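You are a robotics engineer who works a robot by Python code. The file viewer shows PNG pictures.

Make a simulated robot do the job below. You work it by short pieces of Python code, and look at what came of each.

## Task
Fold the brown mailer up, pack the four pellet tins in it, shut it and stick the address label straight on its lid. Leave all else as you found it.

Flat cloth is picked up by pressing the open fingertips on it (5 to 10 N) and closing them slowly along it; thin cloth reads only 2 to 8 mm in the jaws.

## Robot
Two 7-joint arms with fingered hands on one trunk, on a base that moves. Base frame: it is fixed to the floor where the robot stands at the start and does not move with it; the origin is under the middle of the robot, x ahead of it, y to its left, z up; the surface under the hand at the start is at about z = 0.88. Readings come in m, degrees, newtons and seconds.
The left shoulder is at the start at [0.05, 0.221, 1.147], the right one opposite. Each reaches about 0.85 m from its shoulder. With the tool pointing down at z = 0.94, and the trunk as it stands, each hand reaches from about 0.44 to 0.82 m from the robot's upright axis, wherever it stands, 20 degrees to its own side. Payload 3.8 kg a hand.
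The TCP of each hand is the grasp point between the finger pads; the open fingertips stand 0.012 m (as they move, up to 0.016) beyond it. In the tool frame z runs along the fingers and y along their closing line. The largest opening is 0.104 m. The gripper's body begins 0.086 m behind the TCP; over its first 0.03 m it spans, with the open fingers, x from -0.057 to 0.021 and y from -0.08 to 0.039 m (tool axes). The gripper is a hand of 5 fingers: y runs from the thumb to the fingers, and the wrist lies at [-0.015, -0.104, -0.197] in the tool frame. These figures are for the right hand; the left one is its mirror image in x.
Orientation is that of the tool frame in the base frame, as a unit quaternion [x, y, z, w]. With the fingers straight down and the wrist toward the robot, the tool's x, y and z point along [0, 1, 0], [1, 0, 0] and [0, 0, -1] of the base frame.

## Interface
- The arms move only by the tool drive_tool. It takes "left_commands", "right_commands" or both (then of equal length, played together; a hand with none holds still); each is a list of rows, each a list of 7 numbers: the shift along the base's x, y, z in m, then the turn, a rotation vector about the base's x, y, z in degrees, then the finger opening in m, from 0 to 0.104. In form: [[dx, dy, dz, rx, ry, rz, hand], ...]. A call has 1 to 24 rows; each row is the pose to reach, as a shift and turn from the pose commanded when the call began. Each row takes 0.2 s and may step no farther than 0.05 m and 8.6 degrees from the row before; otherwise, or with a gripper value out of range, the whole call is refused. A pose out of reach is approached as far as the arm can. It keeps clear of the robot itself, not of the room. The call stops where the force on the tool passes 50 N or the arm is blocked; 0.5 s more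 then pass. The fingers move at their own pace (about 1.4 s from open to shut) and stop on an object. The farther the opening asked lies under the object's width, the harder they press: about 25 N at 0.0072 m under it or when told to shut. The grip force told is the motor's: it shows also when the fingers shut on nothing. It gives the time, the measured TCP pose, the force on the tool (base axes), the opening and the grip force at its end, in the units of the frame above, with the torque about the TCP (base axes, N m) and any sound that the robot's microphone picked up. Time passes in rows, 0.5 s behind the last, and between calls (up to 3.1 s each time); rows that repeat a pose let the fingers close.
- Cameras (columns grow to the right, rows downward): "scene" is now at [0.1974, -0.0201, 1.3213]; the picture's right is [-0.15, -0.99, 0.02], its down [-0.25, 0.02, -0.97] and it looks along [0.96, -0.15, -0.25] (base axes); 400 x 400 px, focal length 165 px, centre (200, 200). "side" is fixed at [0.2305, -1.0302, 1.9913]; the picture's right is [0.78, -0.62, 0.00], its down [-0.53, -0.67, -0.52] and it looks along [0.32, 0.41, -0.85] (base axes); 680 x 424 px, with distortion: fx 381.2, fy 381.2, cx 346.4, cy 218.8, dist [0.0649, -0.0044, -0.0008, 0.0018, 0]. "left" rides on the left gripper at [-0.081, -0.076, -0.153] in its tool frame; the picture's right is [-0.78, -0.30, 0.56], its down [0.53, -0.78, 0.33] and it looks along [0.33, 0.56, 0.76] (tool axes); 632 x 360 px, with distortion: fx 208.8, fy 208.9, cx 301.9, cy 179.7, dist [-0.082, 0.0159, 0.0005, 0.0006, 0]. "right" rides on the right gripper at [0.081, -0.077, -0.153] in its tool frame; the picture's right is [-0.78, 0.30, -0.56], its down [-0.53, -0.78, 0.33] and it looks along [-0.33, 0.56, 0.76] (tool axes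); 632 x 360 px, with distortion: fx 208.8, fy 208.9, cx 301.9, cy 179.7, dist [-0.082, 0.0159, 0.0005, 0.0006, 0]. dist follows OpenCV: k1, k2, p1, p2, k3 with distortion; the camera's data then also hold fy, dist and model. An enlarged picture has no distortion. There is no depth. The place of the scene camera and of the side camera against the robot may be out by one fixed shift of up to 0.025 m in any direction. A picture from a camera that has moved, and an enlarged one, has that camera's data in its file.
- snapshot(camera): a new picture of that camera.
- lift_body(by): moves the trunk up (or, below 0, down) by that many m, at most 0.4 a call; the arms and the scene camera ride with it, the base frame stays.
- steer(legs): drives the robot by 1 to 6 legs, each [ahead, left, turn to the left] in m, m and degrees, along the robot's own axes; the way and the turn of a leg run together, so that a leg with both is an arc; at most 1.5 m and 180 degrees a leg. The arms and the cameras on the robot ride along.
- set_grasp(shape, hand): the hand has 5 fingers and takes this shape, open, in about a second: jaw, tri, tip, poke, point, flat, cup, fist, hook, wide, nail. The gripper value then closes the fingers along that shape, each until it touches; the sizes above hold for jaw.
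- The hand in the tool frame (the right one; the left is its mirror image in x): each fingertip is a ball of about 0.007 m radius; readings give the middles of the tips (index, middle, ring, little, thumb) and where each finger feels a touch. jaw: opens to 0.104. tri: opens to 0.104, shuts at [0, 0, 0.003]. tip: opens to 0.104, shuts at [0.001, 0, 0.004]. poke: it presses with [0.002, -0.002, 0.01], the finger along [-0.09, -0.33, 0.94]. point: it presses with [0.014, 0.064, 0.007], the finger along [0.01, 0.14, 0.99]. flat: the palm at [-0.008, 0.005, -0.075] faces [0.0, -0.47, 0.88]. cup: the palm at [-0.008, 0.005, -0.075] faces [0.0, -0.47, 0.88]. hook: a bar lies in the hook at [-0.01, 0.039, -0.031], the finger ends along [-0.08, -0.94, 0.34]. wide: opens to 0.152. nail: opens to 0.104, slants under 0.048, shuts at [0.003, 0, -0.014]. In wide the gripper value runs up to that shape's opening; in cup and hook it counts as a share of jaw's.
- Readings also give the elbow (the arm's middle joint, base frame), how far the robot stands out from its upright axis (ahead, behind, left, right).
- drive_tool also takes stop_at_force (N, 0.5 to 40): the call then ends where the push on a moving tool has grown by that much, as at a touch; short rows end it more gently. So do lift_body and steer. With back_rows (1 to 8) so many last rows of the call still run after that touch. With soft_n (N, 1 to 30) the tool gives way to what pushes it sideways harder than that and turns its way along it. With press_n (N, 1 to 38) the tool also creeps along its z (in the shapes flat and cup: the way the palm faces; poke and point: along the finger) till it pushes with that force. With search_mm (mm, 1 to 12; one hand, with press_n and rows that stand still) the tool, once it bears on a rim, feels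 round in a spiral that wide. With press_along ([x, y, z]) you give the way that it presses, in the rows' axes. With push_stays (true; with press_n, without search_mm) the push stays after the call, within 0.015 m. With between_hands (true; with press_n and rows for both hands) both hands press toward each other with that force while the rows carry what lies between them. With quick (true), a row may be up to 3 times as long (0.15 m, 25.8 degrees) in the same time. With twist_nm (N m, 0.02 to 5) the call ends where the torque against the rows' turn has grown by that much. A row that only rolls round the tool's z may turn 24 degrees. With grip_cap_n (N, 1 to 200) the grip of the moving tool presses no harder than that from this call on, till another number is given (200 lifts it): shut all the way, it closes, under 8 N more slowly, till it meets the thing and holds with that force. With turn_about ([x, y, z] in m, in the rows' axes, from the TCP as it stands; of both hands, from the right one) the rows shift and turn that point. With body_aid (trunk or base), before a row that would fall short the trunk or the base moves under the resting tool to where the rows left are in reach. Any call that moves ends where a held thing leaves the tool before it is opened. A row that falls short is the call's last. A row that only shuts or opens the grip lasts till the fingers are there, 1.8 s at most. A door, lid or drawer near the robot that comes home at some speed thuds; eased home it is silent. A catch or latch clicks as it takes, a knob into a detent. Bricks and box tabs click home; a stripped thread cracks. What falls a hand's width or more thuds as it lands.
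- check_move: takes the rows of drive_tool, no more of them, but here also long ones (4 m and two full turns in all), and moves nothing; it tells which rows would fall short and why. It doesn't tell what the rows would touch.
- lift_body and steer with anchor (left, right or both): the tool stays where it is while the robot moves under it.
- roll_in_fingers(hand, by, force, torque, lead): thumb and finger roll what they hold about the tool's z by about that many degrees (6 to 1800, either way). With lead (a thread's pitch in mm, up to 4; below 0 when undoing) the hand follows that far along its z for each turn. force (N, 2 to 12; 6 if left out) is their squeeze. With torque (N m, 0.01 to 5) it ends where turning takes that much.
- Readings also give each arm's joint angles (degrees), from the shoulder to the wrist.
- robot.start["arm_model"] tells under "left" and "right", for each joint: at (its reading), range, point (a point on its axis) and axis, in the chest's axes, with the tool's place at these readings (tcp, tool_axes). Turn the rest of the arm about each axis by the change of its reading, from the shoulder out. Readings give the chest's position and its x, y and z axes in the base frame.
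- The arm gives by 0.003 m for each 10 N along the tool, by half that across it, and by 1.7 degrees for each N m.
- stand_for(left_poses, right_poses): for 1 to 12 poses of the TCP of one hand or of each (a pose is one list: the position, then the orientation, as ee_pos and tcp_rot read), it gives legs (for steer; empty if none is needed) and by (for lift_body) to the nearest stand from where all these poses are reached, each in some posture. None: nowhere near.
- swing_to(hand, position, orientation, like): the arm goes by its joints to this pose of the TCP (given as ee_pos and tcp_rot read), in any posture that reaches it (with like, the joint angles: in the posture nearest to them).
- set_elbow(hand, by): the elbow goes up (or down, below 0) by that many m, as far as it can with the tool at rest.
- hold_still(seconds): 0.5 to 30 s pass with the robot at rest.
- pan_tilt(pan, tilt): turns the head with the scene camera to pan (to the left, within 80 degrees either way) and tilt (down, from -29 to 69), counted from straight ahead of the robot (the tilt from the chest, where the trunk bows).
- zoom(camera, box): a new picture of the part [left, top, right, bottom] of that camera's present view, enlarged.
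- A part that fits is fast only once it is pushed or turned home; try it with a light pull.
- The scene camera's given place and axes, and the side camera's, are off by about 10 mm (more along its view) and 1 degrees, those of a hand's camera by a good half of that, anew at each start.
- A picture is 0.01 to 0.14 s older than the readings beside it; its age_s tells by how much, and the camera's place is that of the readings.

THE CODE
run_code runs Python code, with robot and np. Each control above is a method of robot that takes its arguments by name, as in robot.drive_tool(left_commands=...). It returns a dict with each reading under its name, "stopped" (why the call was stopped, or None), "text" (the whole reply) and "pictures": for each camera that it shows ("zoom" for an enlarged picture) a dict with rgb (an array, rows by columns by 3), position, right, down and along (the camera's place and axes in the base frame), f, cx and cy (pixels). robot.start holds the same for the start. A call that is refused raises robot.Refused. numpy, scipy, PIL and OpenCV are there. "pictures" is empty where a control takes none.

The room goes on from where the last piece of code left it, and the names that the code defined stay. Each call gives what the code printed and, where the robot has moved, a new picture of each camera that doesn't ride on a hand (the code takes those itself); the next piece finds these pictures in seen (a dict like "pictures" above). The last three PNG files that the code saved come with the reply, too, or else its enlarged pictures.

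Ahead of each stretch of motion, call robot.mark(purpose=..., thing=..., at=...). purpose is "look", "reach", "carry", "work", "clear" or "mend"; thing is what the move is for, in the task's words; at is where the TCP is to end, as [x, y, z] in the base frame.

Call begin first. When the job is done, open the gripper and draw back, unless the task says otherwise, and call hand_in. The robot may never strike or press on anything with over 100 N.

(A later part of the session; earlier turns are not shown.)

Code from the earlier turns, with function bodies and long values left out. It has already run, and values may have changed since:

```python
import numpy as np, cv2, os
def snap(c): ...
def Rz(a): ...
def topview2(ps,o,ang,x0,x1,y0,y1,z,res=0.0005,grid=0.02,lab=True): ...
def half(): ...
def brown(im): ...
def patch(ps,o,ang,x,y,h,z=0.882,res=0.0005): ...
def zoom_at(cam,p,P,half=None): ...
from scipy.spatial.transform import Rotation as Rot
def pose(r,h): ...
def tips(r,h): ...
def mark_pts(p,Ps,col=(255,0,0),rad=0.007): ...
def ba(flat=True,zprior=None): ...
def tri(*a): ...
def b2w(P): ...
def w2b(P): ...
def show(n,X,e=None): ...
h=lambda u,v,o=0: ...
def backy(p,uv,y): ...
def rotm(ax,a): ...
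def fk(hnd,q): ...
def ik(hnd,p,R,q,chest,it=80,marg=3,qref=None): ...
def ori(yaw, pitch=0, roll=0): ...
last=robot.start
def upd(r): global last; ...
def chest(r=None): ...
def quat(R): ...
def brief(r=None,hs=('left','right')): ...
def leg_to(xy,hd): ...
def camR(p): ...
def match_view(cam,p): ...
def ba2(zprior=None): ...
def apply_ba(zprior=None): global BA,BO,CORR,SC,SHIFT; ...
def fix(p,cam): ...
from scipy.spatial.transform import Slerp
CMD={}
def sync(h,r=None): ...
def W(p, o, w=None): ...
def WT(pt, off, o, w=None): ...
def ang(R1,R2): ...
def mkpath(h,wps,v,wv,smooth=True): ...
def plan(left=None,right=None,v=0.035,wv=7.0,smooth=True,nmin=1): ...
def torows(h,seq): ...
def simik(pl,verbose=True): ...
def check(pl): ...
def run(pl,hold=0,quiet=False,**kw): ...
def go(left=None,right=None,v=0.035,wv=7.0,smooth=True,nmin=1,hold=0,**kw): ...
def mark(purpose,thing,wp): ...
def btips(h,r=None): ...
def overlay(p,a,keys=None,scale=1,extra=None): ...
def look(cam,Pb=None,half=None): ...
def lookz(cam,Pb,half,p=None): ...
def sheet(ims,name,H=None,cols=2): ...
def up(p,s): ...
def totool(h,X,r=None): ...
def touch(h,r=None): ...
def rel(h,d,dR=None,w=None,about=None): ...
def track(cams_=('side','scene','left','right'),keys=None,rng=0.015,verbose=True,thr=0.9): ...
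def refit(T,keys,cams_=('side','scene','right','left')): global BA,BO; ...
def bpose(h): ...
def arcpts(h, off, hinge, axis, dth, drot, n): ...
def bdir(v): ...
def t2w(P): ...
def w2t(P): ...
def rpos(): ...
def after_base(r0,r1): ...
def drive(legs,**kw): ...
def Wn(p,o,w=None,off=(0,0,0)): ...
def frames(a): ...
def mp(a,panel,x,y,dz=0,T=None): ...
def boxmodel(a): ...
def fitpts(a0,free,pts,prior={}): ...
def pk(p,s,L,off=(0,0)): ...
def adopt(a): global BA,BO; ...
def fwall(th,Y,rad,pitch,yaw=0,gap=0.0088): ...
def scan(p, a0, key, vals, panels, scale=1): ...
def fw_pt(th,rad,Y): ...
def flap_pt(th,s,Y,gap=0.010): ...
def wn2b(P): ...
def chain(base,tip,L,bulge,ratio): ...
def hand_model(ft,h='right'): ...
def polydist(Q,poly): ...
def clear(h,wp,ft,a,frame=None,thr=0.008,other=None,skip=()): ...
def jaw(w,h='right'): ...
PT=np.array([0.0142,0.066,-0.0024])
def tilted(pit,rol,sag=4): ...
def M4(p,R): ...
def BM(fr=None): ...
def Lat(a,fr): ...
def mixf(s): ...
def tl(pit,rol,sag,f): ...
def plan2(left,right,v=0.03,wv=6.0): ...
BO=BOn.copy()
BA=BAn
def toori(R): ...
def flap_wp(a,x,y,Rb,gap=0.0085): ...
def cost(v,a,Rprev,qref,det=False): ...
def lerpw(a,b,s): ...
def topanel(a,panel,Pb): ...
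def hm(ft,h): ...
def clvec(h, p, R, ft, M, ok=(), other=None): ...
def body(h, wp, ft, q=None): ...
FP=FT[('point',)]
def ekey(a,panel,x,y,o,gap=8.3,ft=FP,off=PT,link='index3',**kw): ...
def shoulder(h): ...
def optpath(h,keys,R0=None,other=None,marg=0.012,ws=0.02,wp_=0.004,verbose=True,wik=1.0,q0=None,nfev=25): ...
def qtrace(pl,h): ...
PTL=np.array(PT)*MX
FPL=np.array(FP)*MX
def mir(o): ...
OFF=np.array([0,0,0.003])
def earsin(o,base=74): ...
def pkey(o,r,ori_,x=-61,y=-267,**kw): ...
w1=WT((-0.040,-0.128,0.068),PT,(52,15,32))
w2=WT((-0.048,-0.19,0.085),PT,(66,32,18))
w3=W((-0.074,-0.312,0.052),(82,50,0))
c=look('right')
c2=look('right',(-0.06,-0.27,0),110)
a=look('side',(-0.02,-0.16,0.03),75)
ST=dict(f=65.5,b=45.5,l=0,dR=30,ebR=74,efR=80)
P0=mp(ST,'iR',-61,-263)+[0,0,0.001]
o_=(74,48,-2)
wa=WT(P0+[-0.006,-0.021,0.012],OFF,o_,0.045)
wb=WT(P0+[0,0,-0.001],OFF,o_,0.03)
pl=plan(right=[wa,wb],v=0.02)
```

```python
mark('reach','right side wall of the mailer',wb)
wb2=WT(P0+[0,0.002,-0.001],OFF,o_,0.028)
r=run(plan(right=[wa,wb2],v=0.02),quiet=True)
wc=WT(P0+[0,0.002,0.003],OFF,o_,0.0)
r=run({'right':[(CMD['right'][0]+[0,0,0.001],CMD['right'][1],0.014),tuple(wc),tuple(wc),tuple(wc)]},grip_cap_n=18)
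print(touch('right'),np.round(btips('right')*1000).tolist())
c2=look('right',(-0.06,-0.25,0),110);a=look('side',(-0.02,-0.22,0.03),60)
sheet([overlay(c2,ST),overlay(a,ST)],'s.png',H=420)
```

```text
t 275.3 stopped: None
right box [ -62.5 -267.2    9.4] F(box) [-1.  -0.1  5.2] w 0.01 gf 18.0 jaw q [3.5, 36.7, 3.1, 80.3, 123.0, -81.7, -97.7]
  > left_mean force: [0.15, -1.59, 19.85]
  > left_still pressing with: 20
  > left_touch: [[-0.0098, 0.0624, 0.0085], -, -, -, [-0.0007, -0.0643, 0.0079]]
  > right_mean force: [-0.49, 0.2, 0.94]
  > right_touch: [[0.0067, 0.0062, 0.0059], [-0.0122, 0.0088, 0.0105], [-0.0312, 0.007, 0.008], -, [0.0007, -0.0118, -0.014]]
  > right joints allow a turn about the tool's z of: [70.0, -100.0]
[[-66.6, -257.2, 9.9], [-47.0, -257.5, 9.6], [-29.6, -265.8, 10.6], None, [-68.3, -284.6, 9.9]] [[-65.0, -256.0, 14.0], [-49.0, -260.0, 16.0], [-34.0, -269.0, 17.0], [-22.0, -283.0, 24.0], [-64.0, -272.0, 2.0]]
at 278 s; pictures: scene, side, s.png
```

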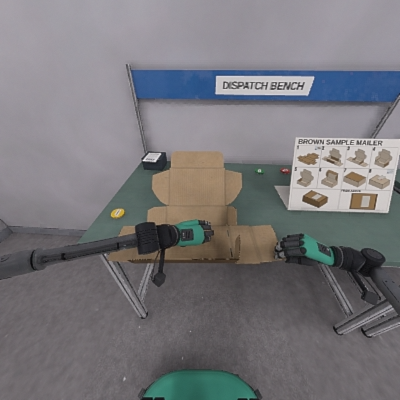

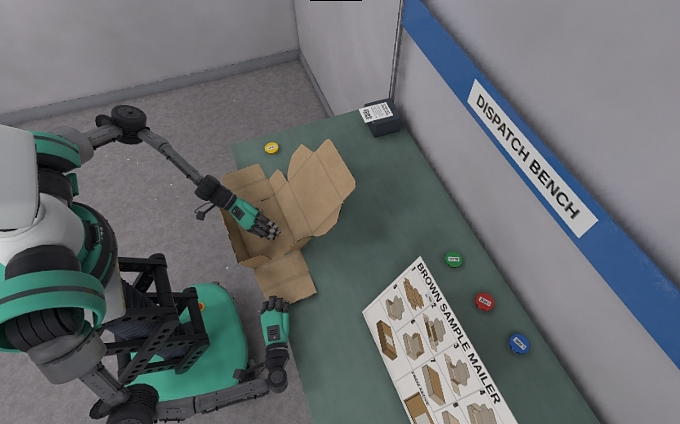

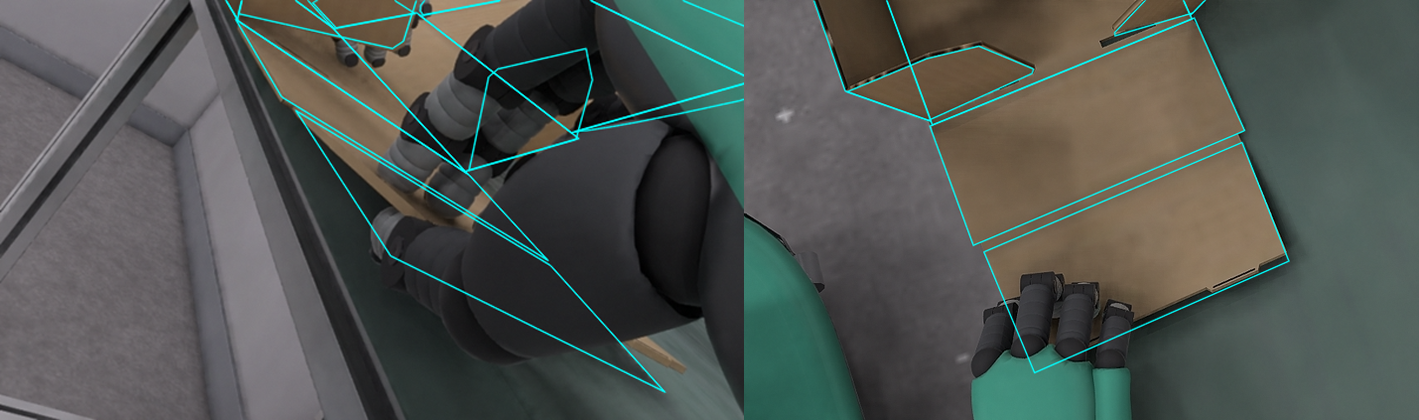

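```python
ft=np.array(last['right_fingertips']);OFFp=(ft[0]+ft[4])/2;print(OFFp)
pm=w2b(pose(last,'right')[0]+pose(last,'right')[1]@OFFp);print(pm,topanel(dict(ST,oR=3),'iR',pm))
def side_wp(o,r,ori_,x=-63,y=-261,side='R',off=None):
    a=dict(ST);a['o'+side]=o;a['i'+side]=r;a['r'+side]=r*0.8
    return WT(mp(a,'i'+side,x,y),OFFp if off is None else off,ori_)
up=[side_wp(o,r,q) for o,r,q in [(15,6,(76,42,-3)),(32,8,(79,33,-4)),(50,8,(82,21,-5)),(66,8,(85,8,-5)),(82,8,(87,-6,-5)),(97,8,(88,-18,-5))]]
dn=[side_wp(o,r,q) for o,r,q in [(86,28,(88,-29,-5)),(71,52,(88,-34,-5)),(53,76,(88,-33,-5)),(35,93,(88,-27,-5))]]
qtrace(plan(right=up+dn,v=0.022,wv=5),'right')
for w_,(o,r) in zip(up[-2:]+dn,[(82,8),(97,8),(86,28),(71,52),(53,76),(35,93)]):
    print(np.round(w2b(w_[0])*1000),clear('right',w_,ft,dict(ST,oR=o,iR=r,rR=0.8*r,efR=max(80,earsin(o)),ebR=earsin(o)),thr=0.008,other=('left',CMD['left'],last['left_fingertips'])))
```

```text
[0.0028 0.0006 0.0029]
[-0.0645 -0.2641  0.0079] [ -63.5555 -260.57     -0.5534]
right 20 rows worst 0.0 qmin [   3   29  -57   86   65 -108  -93] qmax [ 63  53   3 115 121 -74 -24] end [ 56  39 -52 111  67 -99 -30] maxstep 6.0
[ -61. -134.  145.] {'little3-iR': -2, 'little2-iR': 8, 'ring3-iR': -2, 'middle3-iR': 2, 'thumb3-iR': 0, 'index3-iR': 1}
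[-61. -97. 143.] {'little3-iR': -3, 'little2-iR': 7, 'ring3-iR': -2, 'middle3-iR': 2, 'thumb3-iR': 0, 'index3-iR': 1}
[ -61. -102.  141.] {'little3-iR': -3, 'little2-iR': 6, 'ring3-iR': -2, 'middle3-iR': 2, 'thumb3-iR': 0, 'index3-iR': 1}
[ -61. -114.  132.] {'little3-iR': -5, 'ring2-iR': 8, 'little2-iR': 5, 'ring3-iR': -3, 'middle3-iR': 2, 'thumb3-iR': 1, 'index3-iR': 1}
[ -61. -130.  117.] {'little3-iR': -7, 'ring2-iR': 6, 'little2-iR': 4, 'ring3-iR': -3, 'middle3-iR': 2, 'thumb3-iR': 1, 'index3-iR': 1}
[ -61. -149.  100.] {'ring3-efR': 7, 'middle3-efR': -2, 'index2-efR': 2, 'middle2-efR': 1, 'index3-efR': 1, 'little3-iR': -8, 'ring2-iR': 4, 'little2-iR': 5, 'ring3-iR': -4, 'middle3-iR': 2, 'index2-iR': 8, 'thumb3-iR': 1, 'index3-iR': 1}
at 278 s; pictures: none, as the robot has not moved
```

```python
mark('work','right side wall of the mailer',up[-1])
r=run(plan(right=up,v=0.022,wv=5))
print(touch('right'),np.round(btips('right')*1000).tolist());brief(hs=('left',))
A=dict(ST,oR=97,iR=8,rR=7,efR=108,ebR=100)
c2=look('right',(-0.03,-0.11,0.08),170);a=look('side',(0.0,-0.12,0.06),65);b=look('scene',(0.0,-0.1,0.06),60)
sheet([overlay(c2,A),overlay(a,A),overlay(b,A)],'s.png',H=420)
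```

```text
t 282.5 stopped: None
right box [-61.6 -97.2 145.8] F(box) [-4.6 -2.1 -2.2] w 0.0008 gf 17.8 jaw q [58.0, 32.6, -47.1, 110.5, 71.2, -99.5, -27.2]
  > left_still pressing with: 20
  > left_touch: [[-0.0103, 0.0603, 0.0083], -, -, -, [-0.0007, -0.0637, 0.0075]]
  > right_touch: [[0.0052, -0.0003, 0.0028], [-0.0105, -0.0007, 0.0039], [-0.0267, 0.0005, -0.0012], [-0.0419, 0.0005, -0.011], [0.001, -0.0036, 0.0019]]
  > right joints allow a turn about the tool's z of: [180.0, -150.0]
[[-66.6, -98.3, 142.8], [-50.9, -99.5, 143.3], [-35.1, -97.2, 149.3], [-20.8, -94.5, 159.9], [-62.7, -101.2, 145.1]] [[-66.0, -95.0, 142.0], [-51.0, -94.0, 143.0], [-35.0, -93.0, 149.0], [-21.0, -91.0, 160.0], [-61.0, -105.0, 146.0]]
t 282.5 stopped: None
left box [14.2 12.1 13. ] F(box) [ 2.  -2.1 19.5] w 0.0924 gf 0.0 jaw q [61.5, 46.7, -86.0, 111.1, 28.8, -31.3, -11.3]
  > left_still pressing with: 20
  > left_touch: [[-0.0103, 0.0603, 0.0083], -, -, -, [-0.0007, -0.0637, 0.0075]]
  > right_touch: [[0.0052, -0.0003, 0.0028], [-0.0105, -0.0007, 0.0039], [-0.0267, 0.0005, -0.0012], [-0.0419, 0.0005, -0.011], [0.001, -0.0036, 0.0019]]
  > right joints allow a turn about the tool's z of: [180.0, -150.0]
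at 287 s; pictures: scene, side, s.png
```

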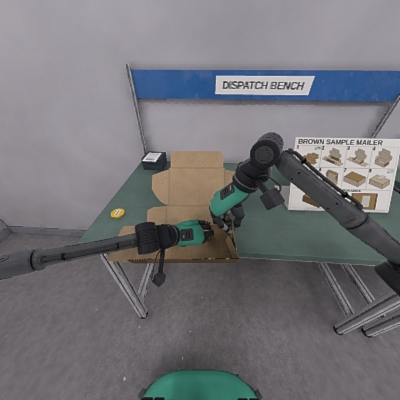

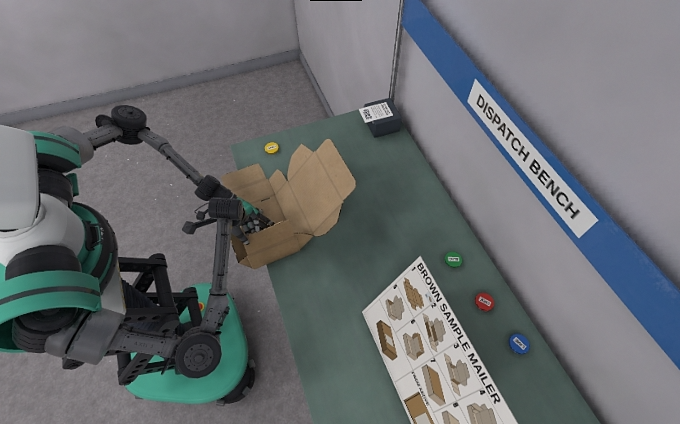

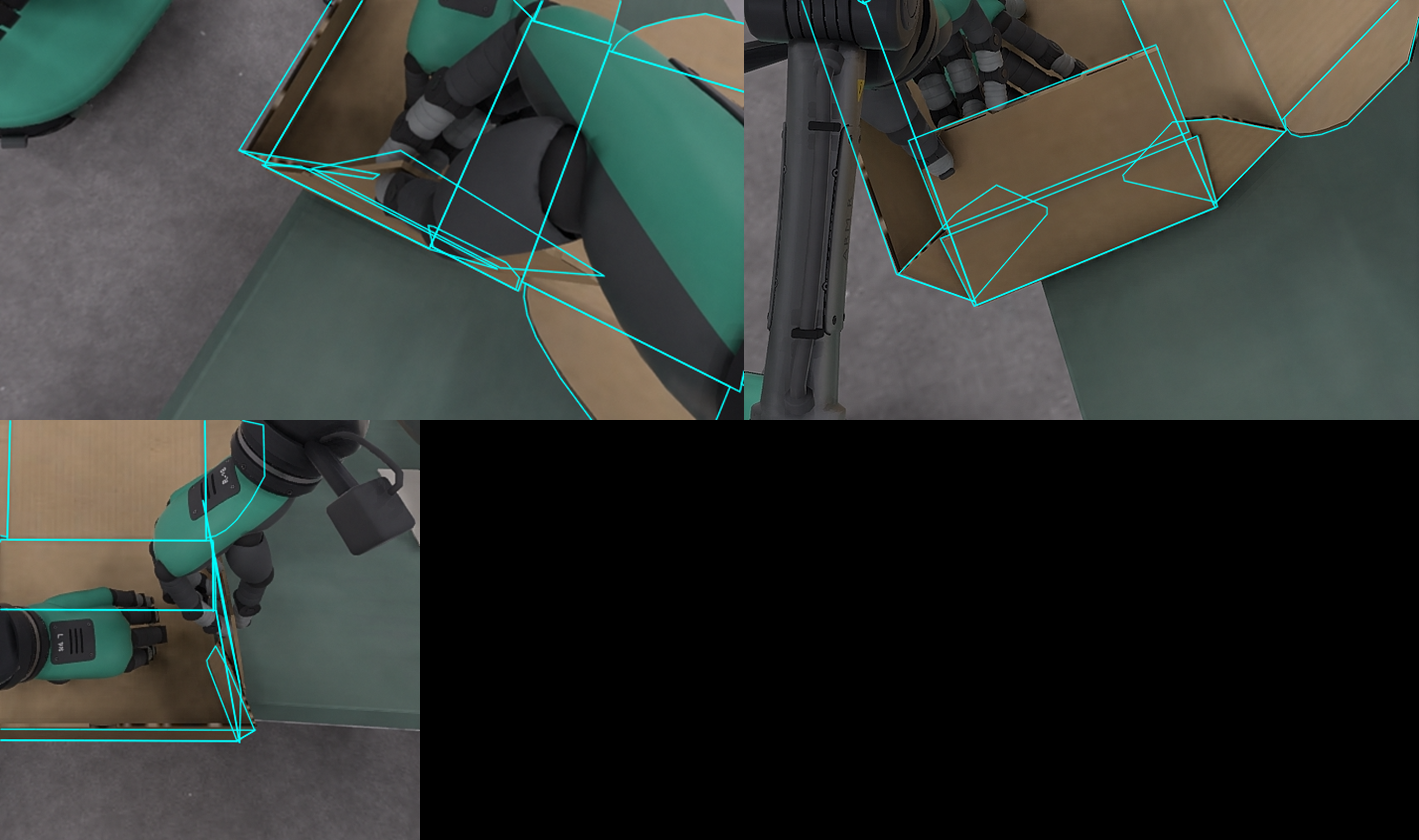

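```python
dn=[side_wp(o,r,q,x=-64) for o,r,q in [(85,30,(88,-29,-5)),(69,54,(88,-33,-5)),(50,76,(88,-31,-4)),(28,93,(88,-22,-3))]]
print(clear('right',dn[-1],ft,dict(ST,oR=28,iR=93,rR=75),thr=0.008))
mark('work','right inner wall of the mailer',dn[-1])
r=run(plan(right=dn,v=0.014,wv=4),hold=1)
print(touch('right'),np.round(btips('right')*1000).tolist());brief(hs=('left',))
A=dict(ST,oR=28,iR=93,rR=75)
c2=look('right',(-0.03,-0.17,0.05),170);a=look('side',(0.0,-0.15,0.06),65);b=look('scene',(0.0,-0.15,0.05),50)
sheet([overlay(c2,A),overlay(a,A),overlay(b,A)],'s.png',H=420)
```

```text
{'ring2-efR': 7, 'ring3-efR': 7, 'middle3-efR': -1, 'index2-efR': 5, 'middle2-efR': -1, 'index3-efR': 5, 'little3-iR': -7, 'ring2-iR': 6, 'little2-iR': 4, 'ring3-iR': -3, 'middle3-iR': 2, 'index2-iR': 8, 'thumb3-iR': 1, 'index3-iR': 1}
t 289.5 stopped: None
right box [ -61.4 -158.8   98.9] F(box) [-1.5 -3.   3.4] w 0.0009 gf 18.1 jaw q [58.8, 44.8, -54.9, 110.8, 75.1, -92.2, -32.7]
  > left_still pressing with: 20
  > left_touch: [[-0.0098, 0.062, 0.0089], -, -, -, [-0.0009, -0.0639, 0.0077]]
  > right_touch: [[0.005, -0.0016, 0.0033], [-0.0113, -0.0007, 0.0012], [-0.0268, -0.0003, -0.001], [-0.0417, 0.0022, -0.0127], [-0.0002, -0.0052, 0.0029]]
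  > right joints allow a turn about the tool's z of: [100.0, -150.0]
[[-66.3, -161.4, 96.2], [-50.1, -160.2, 98.8], [-34.7, -159.4, 101.7], [-20.3, -153.0, 112.5], [-61.3, -164.7, 98.3]] [[-67.0, -156.0, 95.0], [-50.0, -155.0, 95.0], [-35.0, -155.0, 99.0], [-20.0, -149.0, 112.0], [-61.0, -167.0, 99.0]]
t 289.5 stopped: None
left box [13.6 12.3 13. ] F(box) [ 0.5 -1.4 20. ] w 0.091 gf 0.0 jaw q [61.3, 46.7, -86.0, 111.1, 28.7, -31.3, -11.1]
  > left_still pressing with: 20
  > left_touch: [[-0.0098, 0.062, 0.0089], -, -, -, [-0.0009, -0.0639, 0.0077]]
  > right_touch: [[0.005, -0.0016, 0.0033], [-0.0113, -0.0007, 0.0012], [-0.0268, -0.0003, -0.001], [-0.0417, 0.0022, -0.0127], [-0.0002, -0.0052, 0.0029]]
  > right joints allow a turn about the tool's z of: [100.0, -150.0]
at 294 s; pictures: scene, side, s.png
```

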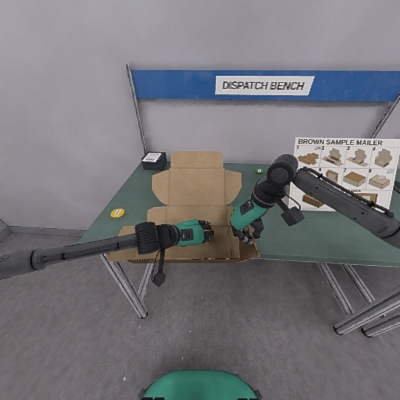

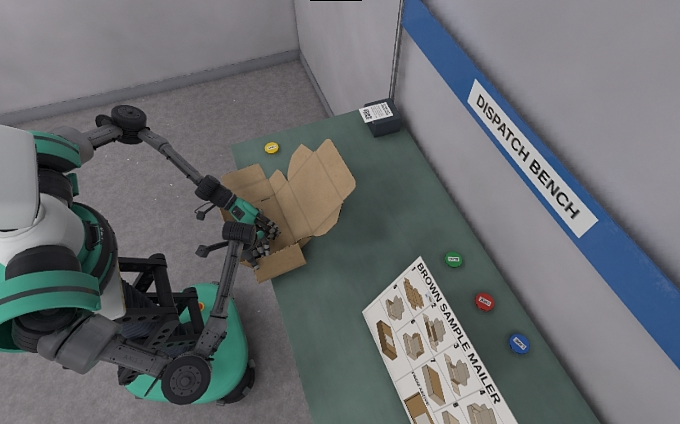

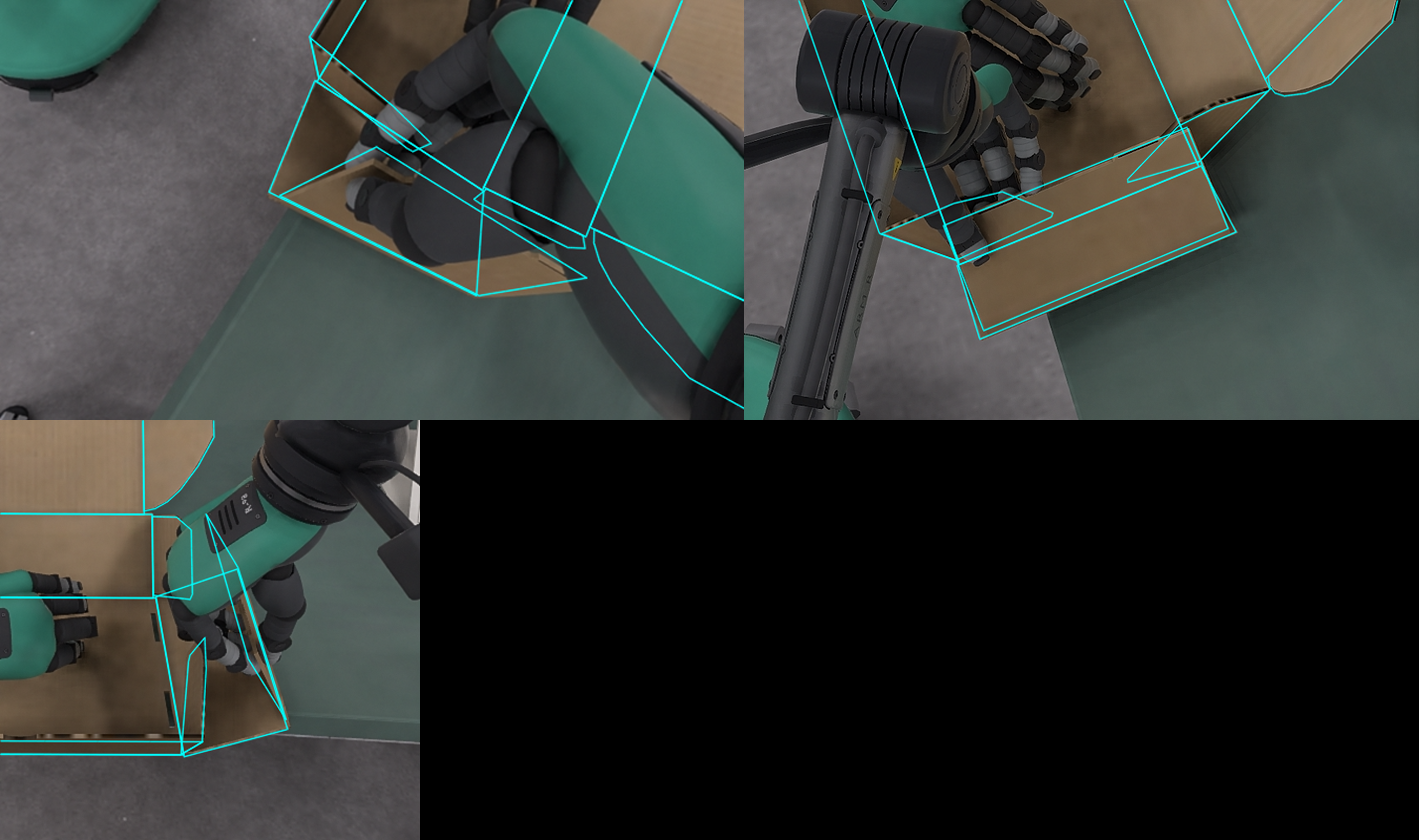

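```python
SANDb=w2b(np.array([0.615,-0.048,0.8793]));print(SANDb)
TIN=(np.array([SANDb+[0,0,-0.012]]),np.array([0.028]))
SV=dict(ST,oR=45,iR=55,rR=45)
# right: release and go to the anchor
rr=[side_wp(42,62,(88,-12,-3),x=-64)]
rr[0][2]=0.004
r1=W(w2b(rr[0][0])+[0.002,0,0.012],(86,-8,-2),0.03)
r2=W((-0.045,-0.150,0.172),(82,-5,0),0.05)
r3=W((-0.005,-0.055,0.150),(74,-2,0),0.09)
r4=W((0.010,-0.022,0.075),(70,0,0),0.104)
r5=W((0.010,-0.022,0.024),(70,0,0),0.104)
RW=[rr[0],r1,r2,r3,r4,r5]
pl=plan(right=RW,v=0.03,wv=6);qtrace(pl,'right')
for p,R,w in pl['right']: print(np.round(w2b(p)*1000),round(w,3),clear('right',[p,R,w],jaw(w),SV,thr=0.012))
print(np.round(w2b(r5[0]+jaw(0.104)@r5[1].T)*1000))
print(bpose('left')[0],toori(bpose('left')[1]))
```

```text
[0.1406 0.3329 0.    ]
right 13 rows worst 0.0 qmin [ 52  29 -57  91  68 -88 -38] qmax [ 62  52 -44 112  91 -64 -20] end [ 52  29 -57  91  68 -64 -24] maxstep 6.0
[ -62. -166.  111.] 0.002 {'little3-iR': 6, 'thumb2-iR': 9, 'little2-iR': 11, 'ring3-iR': 4, 'middle3-iR': 3, 'thumb3-iR': -4, 'index3-iR': 4}
[ -62. -167.  121.] 0.009 {'little3-iR': 4, 'little2-iR': 12, 'ring3-iR': 3, 'middle3-iR': 3, 'thumb3-iR': 3, 'index3-iR': 4}
[ -61. -167.  127.] 0.024 {'little3-iR': 9, 'ring3-iR': 9, 'middle3-iR': 9, 'thumb3-iR': 11, 'index3-iR': 11}
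[ -56. -164.  146.] 0.037 {}
[ -45. -150.  172.] 0.05 {}
[ -33. -127.  170.] 0.061 {}
[-20. -95. 164.] 0.073 {}
[ -9. -66. 155.] 0.084 {}
[ -1. -47. 143.] 0.092 {}
[  6. -32. 116.] 0.097 {}
[ 10. -23.  84.] 0.103 {}
[ 10. -22.  54.] 0.104 {}
[ 10. -22.  24.] 0.104 {'middle3-base': 10, 'thumb3-base': 12, 'index3-base': 11}
[[ 25.  35.  21.]
 [ 41.  30.  20.]
 [ 57.  25.  24.]
 [ 70.  17.  43.]
 [-11. -78.  22.]]
[0.0142 0.0143 0.0117] [-82.9   3.   40.6]
at 294 s; pictures: none, as the robot has not moved
```

```python
r6=W((0.010,-0.022,0.014),(70,0,0),0.104)
OR_=body('right',r6,jaw(0.104));OR_=(np.vstack([OR_[0],TIN[0]]),np.r_[OR_[1],TIN[1]])
o0=(-26,-8,-46)
L0=dict(pt=(0.150,0.215,0.105),off=PTL,a=SV,ft=FPL,o=(-34,0,-40))
k0=dict(pt=mp(SV,'ebL',78+82,(118.5+60),-15),off=PTL,a=SV,ft=FPL,o=o0)
kb=[L0,k0,ekey(dict(SV,b=46,ebL=0),'ebL',78+71.5,(118.5+54),o0,gap=7.5,ft=FPL,off=PTL)]+[ekey(dict(SV,b=b,ebL=e),'ebL',78+hh,(118.5+52),o0,ft=FPL,off=PTL) for b,e,hh in [(64,18,63),(71,45,57),(66,72,54),(60,95,52),(56,117,51),(54,138,50)]]
wEL=optpath('left',kb,other=OR_,q0=[48,34,-29,56,96,-75,-13])
lw=[W((0.014,0.016,0.045),(-83,3,40),0.09),W((0.016,0.075,0.115),(-76,3,27),0.06),W((0.05,0.19,0.125),(-54,2,-8),0.04),[wEL[0][0],wEL[0][1],0.04]]
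pl=plan(left=lw,v=0.035,wv=7.5);qtrace(pl,'left')
for p,R,w in pl['left']: print(np.round(w2b(p)*1000),round(w,3),clear('left',[p,R,w],jaw(w,'left'),SV,thr=0.015))
print(clear('left',lw[-1],jaw(0.104,'left'),SV,thr=0.015))
```

```text
0 [150. 215. 105.] [ -4.8 -21.4 -40.6] min 37 index3 {} ik 0.0 [ 58  40 -33  56  90 -84   2]
1 [148. 181.  50.] [ -3.8 -22.6 -40.7] min 11 index3 {} ik 0.0 [ 54  36 -35  56  89 -79   2]
2 [135. 175.  48.] [ -2.9 -26.4 -41.6] min 7 index2 {'index3-ebL': -1} ik 0.0 [ 54  36 -35  56  90 -81   3]
3 [100. 173.  62.] [ -3.  -32.7 -47.6] min 5 index2 {'index3-ebL': 0} ik 0.0 [ 53  37 -33  56  96 -89   1]
4 [ 68. 163.  66.] [ -4.2 -31.2 -53. ] min 9 index2 {'index3-ebL': 0} ik 0.0 [ 43  41 -29  67 102 -86   3]
5 [ 58. 144.  70.] [ -6.4 -25.7 -54.3] min 11 index3 {'index3-ebL': 0} ik 0.0 [ 36  44 -26  77 103 -80   5]
6 [ 59. 124.  73.] [ -8.3 -20.5 -54.2] min 11 index3 {'index3-ebL': 0} ik 0.0 [ 33  44 -25  83 101 -73   8]
7 [ 66. 104.  72.] [ -9.4 -16.2 -53.7] min 11 index3 {'index3-ebL': 0} ik 0.0 [ 31  43 -26  86  98 -68  10]
8 [75. 87. 66.] [ -9.7 -13.1 -53.1] min 10 index2 {'index3-ebL': 0} ik 0.0 [ 30  41 -27  88  95 -63  12]
cost 0.72
left 17 rows worst 0.0002 qmin [ 66  48 -86  56  35 -69 -30] qmax [ 80  61 -79 117 124 -34  -3] end [ 79  50 -80  56 124 -69  -3] maxstep 13.0
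[14. 16. 45.] 0.09 {}
[14. 31. 78.] 0.079 {}
[ 15.  57. 106.] 0.068 {}
[ 17.  81. 116.] 0.059 {}
[ 21. 103. 119.] 0.056 {}
[ 27. 127. 122.] 0.052 {}
[ 33. 149. 123.] 0.049 {}
[ 40. 169. 124.] 0.045 {}
[ 47. 185. 125.] 0.042 {}
[ 53. 196. 125.] 0.04 {}
[ 59. 206. 125.] 0.04 {}
[ 65. 216. 124.] 0.04 {}
[ 70. 225. 122.] 0.04 {}
[ 75. 232. 121.] 0.04 {}
[ 80. 239. 118.] 0.04 {}
[ 85. 243. 116.] 0.04 {}
[ 90. 245. 112.] 0.04 {}
{}
at 294 s; pictures: none, as the robot has not moved
```

```python
mark('clear','right side wall of the mailer',r2)
Lh=[CMD['left'][0].copy(),CMD['left'][1],0.104]
Lup=[Lh[0]+b2w([0,0.012,0.085])-BO,Lh[1],0.104]
pl=plan2([Lh,Lh,Lup],[rr[0],r1,r2],v=0.03,wv=6)
r=run(pl)
sync('left')
A=SV
a=look('side',(0.0,-0.14,0.06),65);b=look('scene',(0.0,-0.15,0.05),50)
sheet([overlay(a,A),overlay(b,A)],'s.png',H=480)
```

```text
resync left [  0.2  -0.  -10. ] 1.0
t 296.9 stopped: None
left box [14.3 26.3 86.7] F(box) [-0.3  0.1 -0.1] w 0.0972 gf 0.1 jaw q [71.0, 51.4, -84.6, 118.7, 42.7, -38.4, -15.9]
right box [ -44.6 -150.1  175.4] F(box) [-1.  -0.   0.3] w 0.049 gf 0.0 jaw q [59.8, 48.3, -44.2, 108.0, 91.1, -86.8, -31.7]
  > left joints allow a turn about the tool's z of: [140.0, -170.0]
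  > right joints allow a turn about the tool's z of: [190.0, -150.0]
at 300 s; pictures: scene, side, s.png
```

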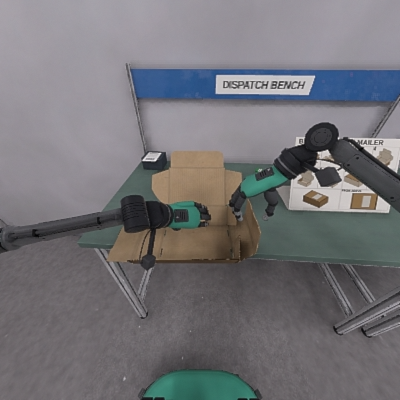

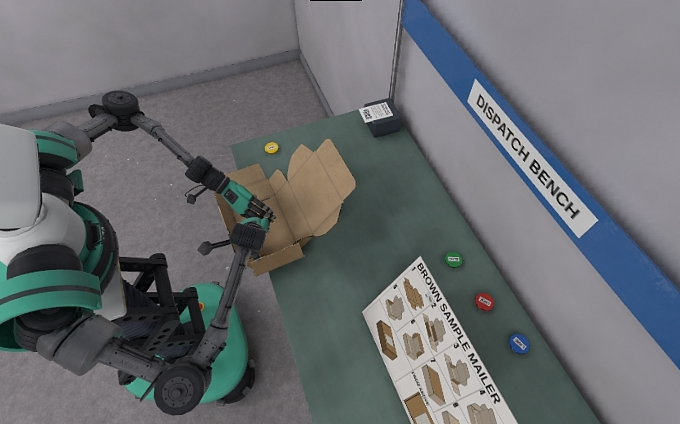

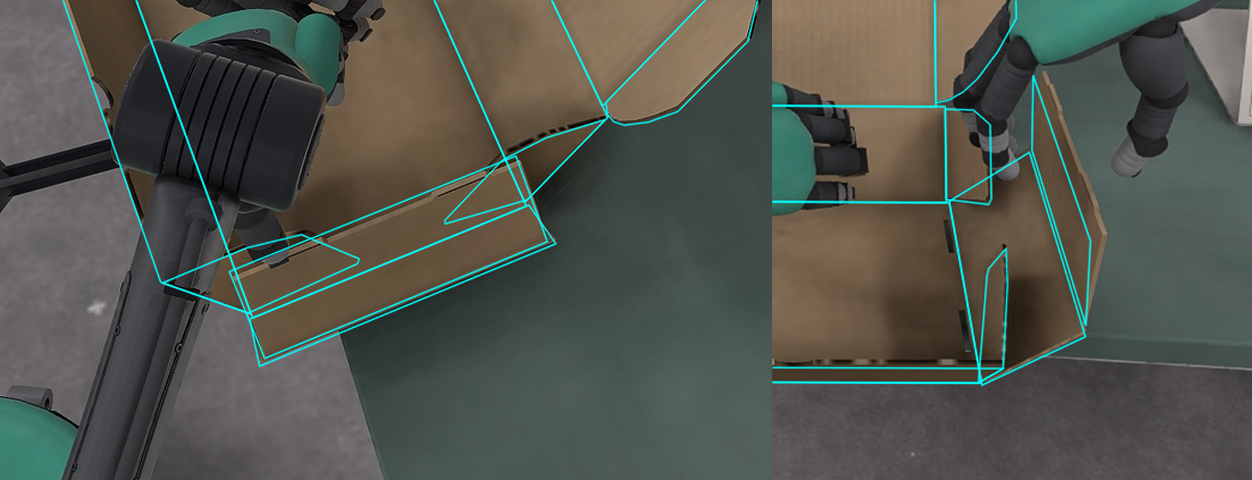

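```python
SV=dict(ST,oR=45,iR=50,rR=42)
lw=[W((0.016,0.085,0.118),(-75,3,25),0.08),W((0.05,0.19,0.125),(-48,-4,-10),0.05),[wEL[0][0],wEL[0][1],0.03]]
r5=W((0.010,-0.022,0.022),(70,0,0),0.104)
pl=plan(left=lw,right=[r3,r4,r5],v=0.04,wv=7.8)
def both_clear(pl,a,ftl=None,ftr=None,thr=0.012):
    for (p,R,w),(p2,R2,w2) in zip(pl['left'],pl['right']):
        fl=jaw(w,'left') if ftl is None else ftl;fr=jaw(w2) if ftr is None else ftr
        c1=clear('left',[p,R,w],fl,a,thr=thr,other=('right',[p2,R2,w2],fr));c2=clear('right',[p2,R2,w2],fr,a,thr=thr)
        if c1 or c2: print(np.round(w2b(p)*1000),c1,np.round(w2b(p2)*1000),c2)
both_clear(pl,SV);qtrace(pl,'left');qtrace(pl,'right')
```

```text
[ 90. 245. 112.] {} [ 10. -22.  22.] {'middle3-base': 9, 'thumb3-base': 10, 'index3-base': 10, 'middle3-bench': 11, 'index3-bench': 12}
left 15 rows worst 0.0 qmin [ 75  50 -84  57  56 -70 -23] qmax [ 82  60 -77 119 122 -40  -2] end [ 78  50 -77  57 122 -70  -2] maxstep 13.0
right 15 rows worst 0.0002 qmin [ 52  29 -58  91  69 -86 -29] qmax [ 63  45 -46 106  89 -64 -19] end [ 52  29 -58  91  69 -64 -23] maxstep 3.0
at 300 s; pictures: none, as the robot has not moved
```

```python
mark('reach','base of the mailer, to hold it down',r5)
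r=run(pl,quiet=True)
r=run({'right':[tuple(W((0.010,-0.022,0.012),(70,0,0),0.104))]*4},press_n=15,press_along=[0,0,-1],push_stays=True)
r=upd(robot.set_grasp(shape='point',hand='left'));CMD['left'][2]=0.104;brief()
print(touch('right'))
c=look('left');c2=look('left',(0.08,0.15,0.03),130);a=look('side',(0.03,0.1,0.03),85)
print('b',scan(a,SV,'b',np.arange(38,55,.5),['l','ebL','dL']))
sheet([overlay(c,SV),overlay(c2,SV),overlay(a,SV)],'s.png',H=420)
```

```text
resync right [0.8 1.8 0.5] 1.6
t 305.2 stopped: None
right box [ 10.8 -20.2  12.5] F(box) [-0.2 -2.2 16.4] w 0.1017 gf 0.1 jaw q [51.2, 29.2, -58.0, 90.7, 68.5, -61.0, -24.6]
  > left_mean force: [-0.07, 0.09, -0.09]
  > right_mean force: [-0.98, -1.69, 15.56]
  > right_still pressing with: 15
  > right_touch: [-, [-0.0073, 0.0611, 0.0113], -, -, [-0.0006, -0.0605, 0.0072]]
  > right joints allow a turn about the tool's z of: [130.0, -90.0]
t 306.8 stopped: None
left box [ 88.2 247.6 111. ] F(box) [-0.6  0.2  0.5] w 0.0001 gf 0.1 point q [76.5, 50.0, -74.8, 57.0, 120.9, -70.4, -1.8]
right box [ 10.1 -20.8  14.1] F(box) [-1.5 -4.  15.1] w 0.0972 gf 0.0 jaw q [51.2, 29.4, -58.0, 91.0, 68.4, -61.0, -24.5]
  > right_still pressing with: 15
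  > right_touch: [-, [-0.0072, 0.062, 0.0113], -, -, [0.0003, -0.0602, 0.0086]]
[None, [38.4, 35.2, 4.6], None, None, [-10.6, -77.0, 3.9]]
b [(46.0, 2.49), (46.5, 2.44), (45.5, 2.33)]
at 310 s; pictures: scene, side, s.png
```

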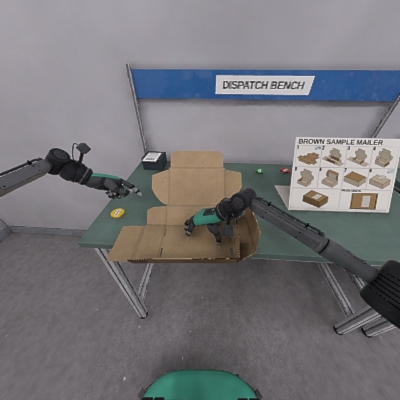

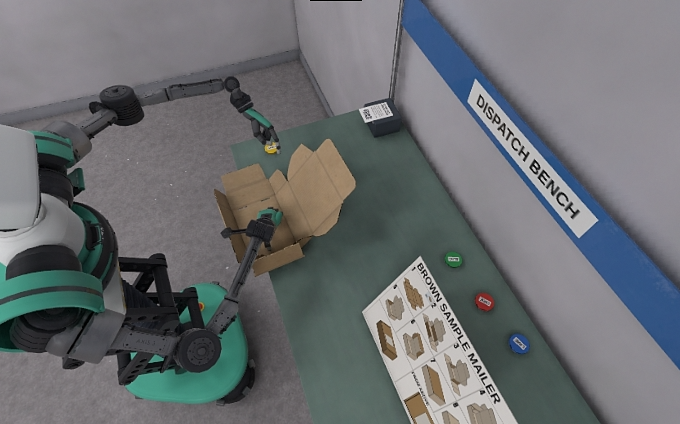

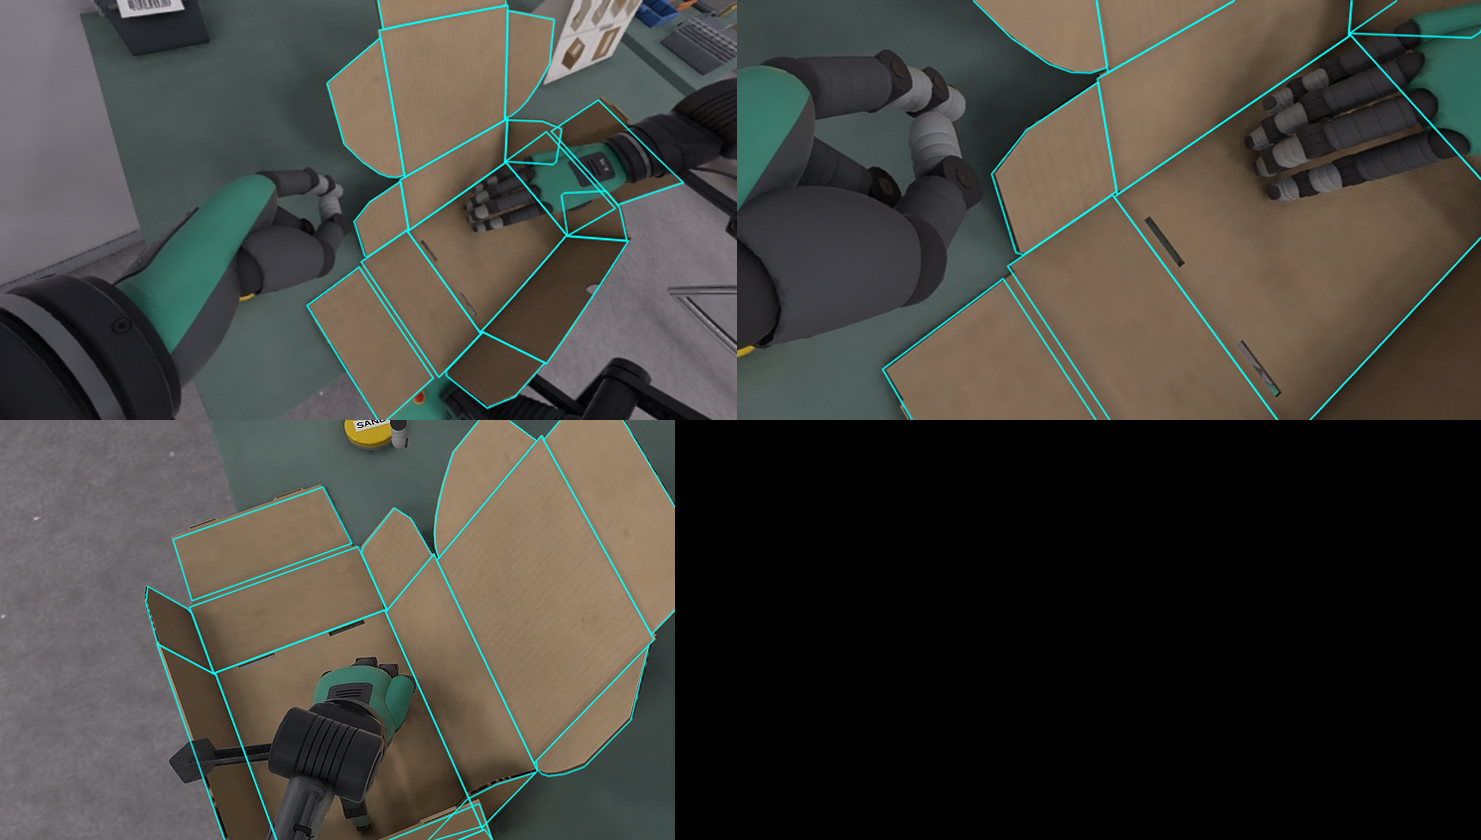

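```python
OR_=body('right',CMD['right'],last['right_fingertips']);OR_=(np.vstack([OR_[0],TIN[0]]),np.r_[OR_[1],TIN[1]])
SV2=dict(SV,b=54,ebL=76)
Rn=Rz(-BA)@wEL[-1][1]
qb=qtrace(plan(left=wEL[1:],v=0.022,wv=5),'left')[-1]
for o0,o1 in [((-45,25,-35),(-45,5,-35)),((-35,20,-48),(-25,-8,-50))]:
    sl=Slerp([0,1],Rot.from_matrix([ori(*o0),ori(*o1)]))
    ks=[dict(pt=(0.050,0.135,0.072),off=PTL,a=dict(SV2,ebL=90),ft=FPL,o=Rn,ok=[('index3','ebL')]),dict(pt=(-0.015,0.185,0.09),off=PTL,a=SV2,ft=FPL,o=o0),dict(pt=(-0.108,0.186,0.086),off=PTL,a=SV2,ft=FPL,o=o0),
        dict(pt=mp(SV2,'efL',-78-57,(118.5+52),-17),off=PTL,a=SV2,ft=FPL,o=o0,wp=0.015)]
    ks+=[ekey(dict(SV2,f=f,efL=e),'efL',-78-hh,(118.5+52),sl(e/137).as_matrix(),wp=0.015,ft=FPL,off=PTL) for f,e,hh in [(67,2,55),(81,20,54),(84,45,52),(83,72,52),(80,95,52),(78,117,52),(76,138,52)]]
    wF=optpath('left',ks,R0=Rn,other=OR_,q0=qb);qtrace(plan(left=wEL[1:]+wF,v=0.025,wv=6),'left')
    globals()['wFL_%d'%-o0[0]]=wF
```

```text
left 12 rows worst 0.0002 qmin [ 60  46 -76  55 121 -75  -5] qmax [ 74  60 -71  88 133 -43   2] end [ 60  58 -73  88 127 -43   2] maxstep 8.0
Traceback (most recent call last):
  File "code108", line 9, in <module>
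    ks+=[ekey(dict(SV2,f=f,efL=e),'efL',-78-hh,(118.5+52),sl(e/137).as_matrix(),wp=0.015,ft=FPL,off=PTL) for f,e,hh in [(67,2,55),(81,20,54),(84,45,52),(83,72,52),(80,95,52),(78,117,52),(76,138,52)]]
                                                          ~~^^^^^^^
ValueError: Interpolation times must be within the range [0, 1], both inclusive.
at 310 s; pictures: none, as the robot has not moved
```

```python
for o0,o1 in [((-45,25,-35),(-45,5,-35)),((-58,30,-25),(-58,15,-28))]:
    sl=Slerp([0,1],Rot.from_matrix([ori(*o0),ori(*o1)]))
    ks=[dict(pt=(0.050,0.135,0.072),off=PTL,a=dict(SV2,ebL=90),ft=FPL,o=Rn,ok=[('index3','ebL')]),dict(pt=(-0.015,0.185,0.09),off=PTL,a=SV2,ft=FPL,o=o0),dict(pt=(-0.108,0.186,0.086),off=PTL,a=SV2,ft=FPL,o=o0),
        dict(pt=mp(SV2,'efL',-78-57,(118.5+52),-17),off=PTL,a=SV2,ft=FPL,o=o0,wp=0.015)]
    ks+=[ekey(dict(SV2,f=f,efL=e),'efL',-78-hh,(118.5+52),sl(e/138).as_matrix(),wp=0.015,ft=FPL,off=PTL) for f,e,hh in [(67,2,55),(81,20,54),(84,45,52),(83,72,52),(80,95,52),(78,117,52),(76,138,52)]]
    wF=optpath('left',ks,R0=Rn,other=OR_,q0=qb);qtrace(plan(left=wEL[1:]+wF,v=0.025,wv=6),'left')
    globals()['wFL_%d'%-o0[0]]=wF
```

```text
0 [ 50. 135.  72.] [-19.1   1.8 -50.4] min 18 index2 {} ik 0.0 [ 50  69 -68  97 134 -35 -13]
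1 [-15. 185.  90.] [-26.8  15.5 -46.2] min 50 thumb2 {} ik 0.0 [ -2  84 -23 111 154 -28 -41]
2 [-108.  186.   86.] [-31.8  26.9 -41.3] min 15 index3 {} ik 0.007 [ 110  113 -144  127  154  -23  -61]
3 [-119.  173.   47.] [-34.6  37.  -36.3] min 8 index3 {} ik 0.053 [ 105  112 -144  131  154  -14  -69]
4 [-107.  173.   50.] [-34.   43.6 -33.2] min 4 index2 {'index2-efL': 5, 'index3-efL': 0} ik 0.072 [ 105  113 -144  133  154   -9  -72]
5 [-78. 173.  57.] [-38.4  36.9 -33.4] min 7 index2 {'index3-efL': 0} ik 0.052 [ 110  104 -144  127  154  -13  -66]
6 [-53. 163.  57.] [-42.5  28.8 -34.8] min 9 index2 {'index3-efL': 0} ik 0.041 [ 113   93 -144  120  154  -18  -59]
7 [-38. 144.  59.] [-45.2  21.6 -36.1] min 10 index2 {'index3-efL': 0} ik 0.0 [ 41  80 -69 106 158 -32 -62]
8 [-36. 124.  62.] [-47.1  15.6 -37.2] min 11 index2 {'index3-efL': 0} ik 0.0 [ 49  76 -72 104 144 -38 -46]
9 [-40. 104.  63.] [-49.2  10.6 -38.2] min 11 index3 {'index3-efL': 0} ik 0.0 [ 54  72 -74 102 136 -44 -37]
10 [-52.  87.  62.] [-52.9   6.4 -39.9] min 11 index3 {'index3-efL': 0} ik 0.0 [ 57  67 -75  99 133 -52 -34]
cost 2.09
left 31 rows worst 0.0001 qmin [-59  40 -76  55 116 -74 -78] qmax [ 74  86  29 126 161 -26   1] end [ 31  60 -41  99 116 -62 -25] maxstep 72.0
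0 [ 50. 135.  72.] [-23.4   4.9 -48.6] min 18 index2 {} ik 0.0 [ 49  68 -67  96 135 -36 -17]
1 [-15. 185.  90.] [-33.6  19.9 -41.6] min 49 thumb2 {} ik 0.0 [ -3  80 -19 108 149 -31 -45]
2 [-108.  186.   86.] [-39.5  31.3 -33.8] min 15 index3 {} ik 0.0 [-63  69  30 122 161 -28 -77]
3 [-119.  173.   47.] [-42.4  41.  -25.6] min 8 index3 {} ik 0.0 [-46  57   9 116 161 -31 -98]
4 [-107.  173.   50.] [-41.   47.1 -20.9] min 4 index2 {'index2-efL': 5, 'index3-efL': 0} ik 0.0 [ -41   48    6  114  160  -32 -105]
5 [-78. 173.  57.] [-47.2  41.4 -21.5] min 7 index2 {'index3-efL': 0} ik 0.0 [-31  63   0 110 160 -33 -95]
6 [-53. 163.  57.] [-53.   34.8 -24. ] min 9 index2 {'index3-efL': 0} ik 0.0 [ -7  71 -20 104 155 -37 -82]
7 [-38. 144.  59.] [-56.8  29.1 -26.4] min 10 index2 {'index3-efL': 0} ik 0.0 [ 13  70 -34 100 143 -43 -67]
8 [-36. 124.  62.] [-59.2  24.6 -28.2] min 11 index2 {'index3-efL': 0} ik 0.0 [ 23  67 -41  98 135 -48 -56]
9 [-40. 104.  63.] [-61.2  21.2 -29.8] min 11 index2 {'index3-efL': 0} ik 0.0 [ 29  65 -44  98 129 -51 -49]
10 [-52.  87.  62.] [-63.7  19.  -31.1] min 10 index2 {'index3-efL': 0} ik 0.0 [ 32  63 -47  98 126 -55 -46]
cost 2.31
left 30 rows worst 0.0002 qmin [-61  45 -76  55 121 -74 -99] qmax [ 74  85  30 122 163 -28   1] end [ 30  62 -44  98 124 -56 -45] maxstep 54.0
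at 310 s; pictures: none, as the robot has not moved
```

```python
mark('work','left back ear of the mailer',wEL[-1])
r=run(plan(left=wEL[1:],v=0.023,wv=5),hold=1)
print(touch('left'),btips('left')[0],w2b(last['left_elbow']))
A=dict(SV,b=52,ebL=135)
a=look('side',(0.06,0.12,0.05),55); c=look('scene',(0.06,0.12,0.05),50)
print(scan(a,A,'b',np.arange(40,62,.5),['l','dL']),scan(c,A,'ebL',np.arange(110,145,1.),['ebL']))
sheet([overlay(a,A),overlay(c,A)],'s.png',H=480)
for w_ in (wFL_45,wFL_58):
    pl=plan(left=w_,v=0.026,wv=6);qtrace(pl,'left');check(pl)
```

```text
t 314.7 stopped: None
left box [ 12.4 118.   62.2] F(box) [-0.1  0.4  0.4] w 0.0001 gf 0.0 point q [59.1, 58.1, -72.8, 88.0, 127.5, -42.8, 1.2]
  > left_touch: [[-0.0119, 0.0696, 0.0049], -, -, -, -]
  > right_still pressing with: 15
  > right_touch: [-, [-0.0064, 0.0619, 0.0121], -, -, [0.003, -0.0635, 0.0076]]
  > left joints allow a turn about the tool's z of: [80.0, -140.0]
[[74.1, 83.6, 59.6], None, None, None, None] [0.0685 0.0882 0.0654] [-0.2998  0.4373  0.2619]
[(47.0, 4.57), (46.5, 4.46), (47.5, 4.14)] [(144.0, 1.28), (132.0, 1.24), (135.0, 1.22)]
left 21 rows worst 0.0002 qmin [-60  41 -71  92 117 -62 -82] qmax [ 55  85  29 125 160 -25  -5] end [ 32  60 -43  99 117 -62 -26] maxstep 68.0
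every row is in reach
left fingertips at the last pose, as now bent (base frame): [[0.366, -0.237, 0.939], [0.382, -0.148, 0.961], [0.395, -0.139, 0.956], [0.405, -0.134, 0.951], [0.364, -0.201, 0.959]]
left 20 rows worst 0.0002 qmin [-59  47 -70  91 124 -56 -98] qmax [ 55  84  28 122 161 -28  -6] end [ 29  61 -43  98 124 -56 -45] maxstep 53.0
every row is in reach
left fingertips at the last pose, as now bent (base frame): [[0.367, -0.237, 0.938], [0.385, -0.147, 0.952], [0.399, -0.139, 0.949], [0.41, -0.135, 0.946], [0.363, -0.199, 0.953]]
at 319 s; pictures: scene, side, s.png
```

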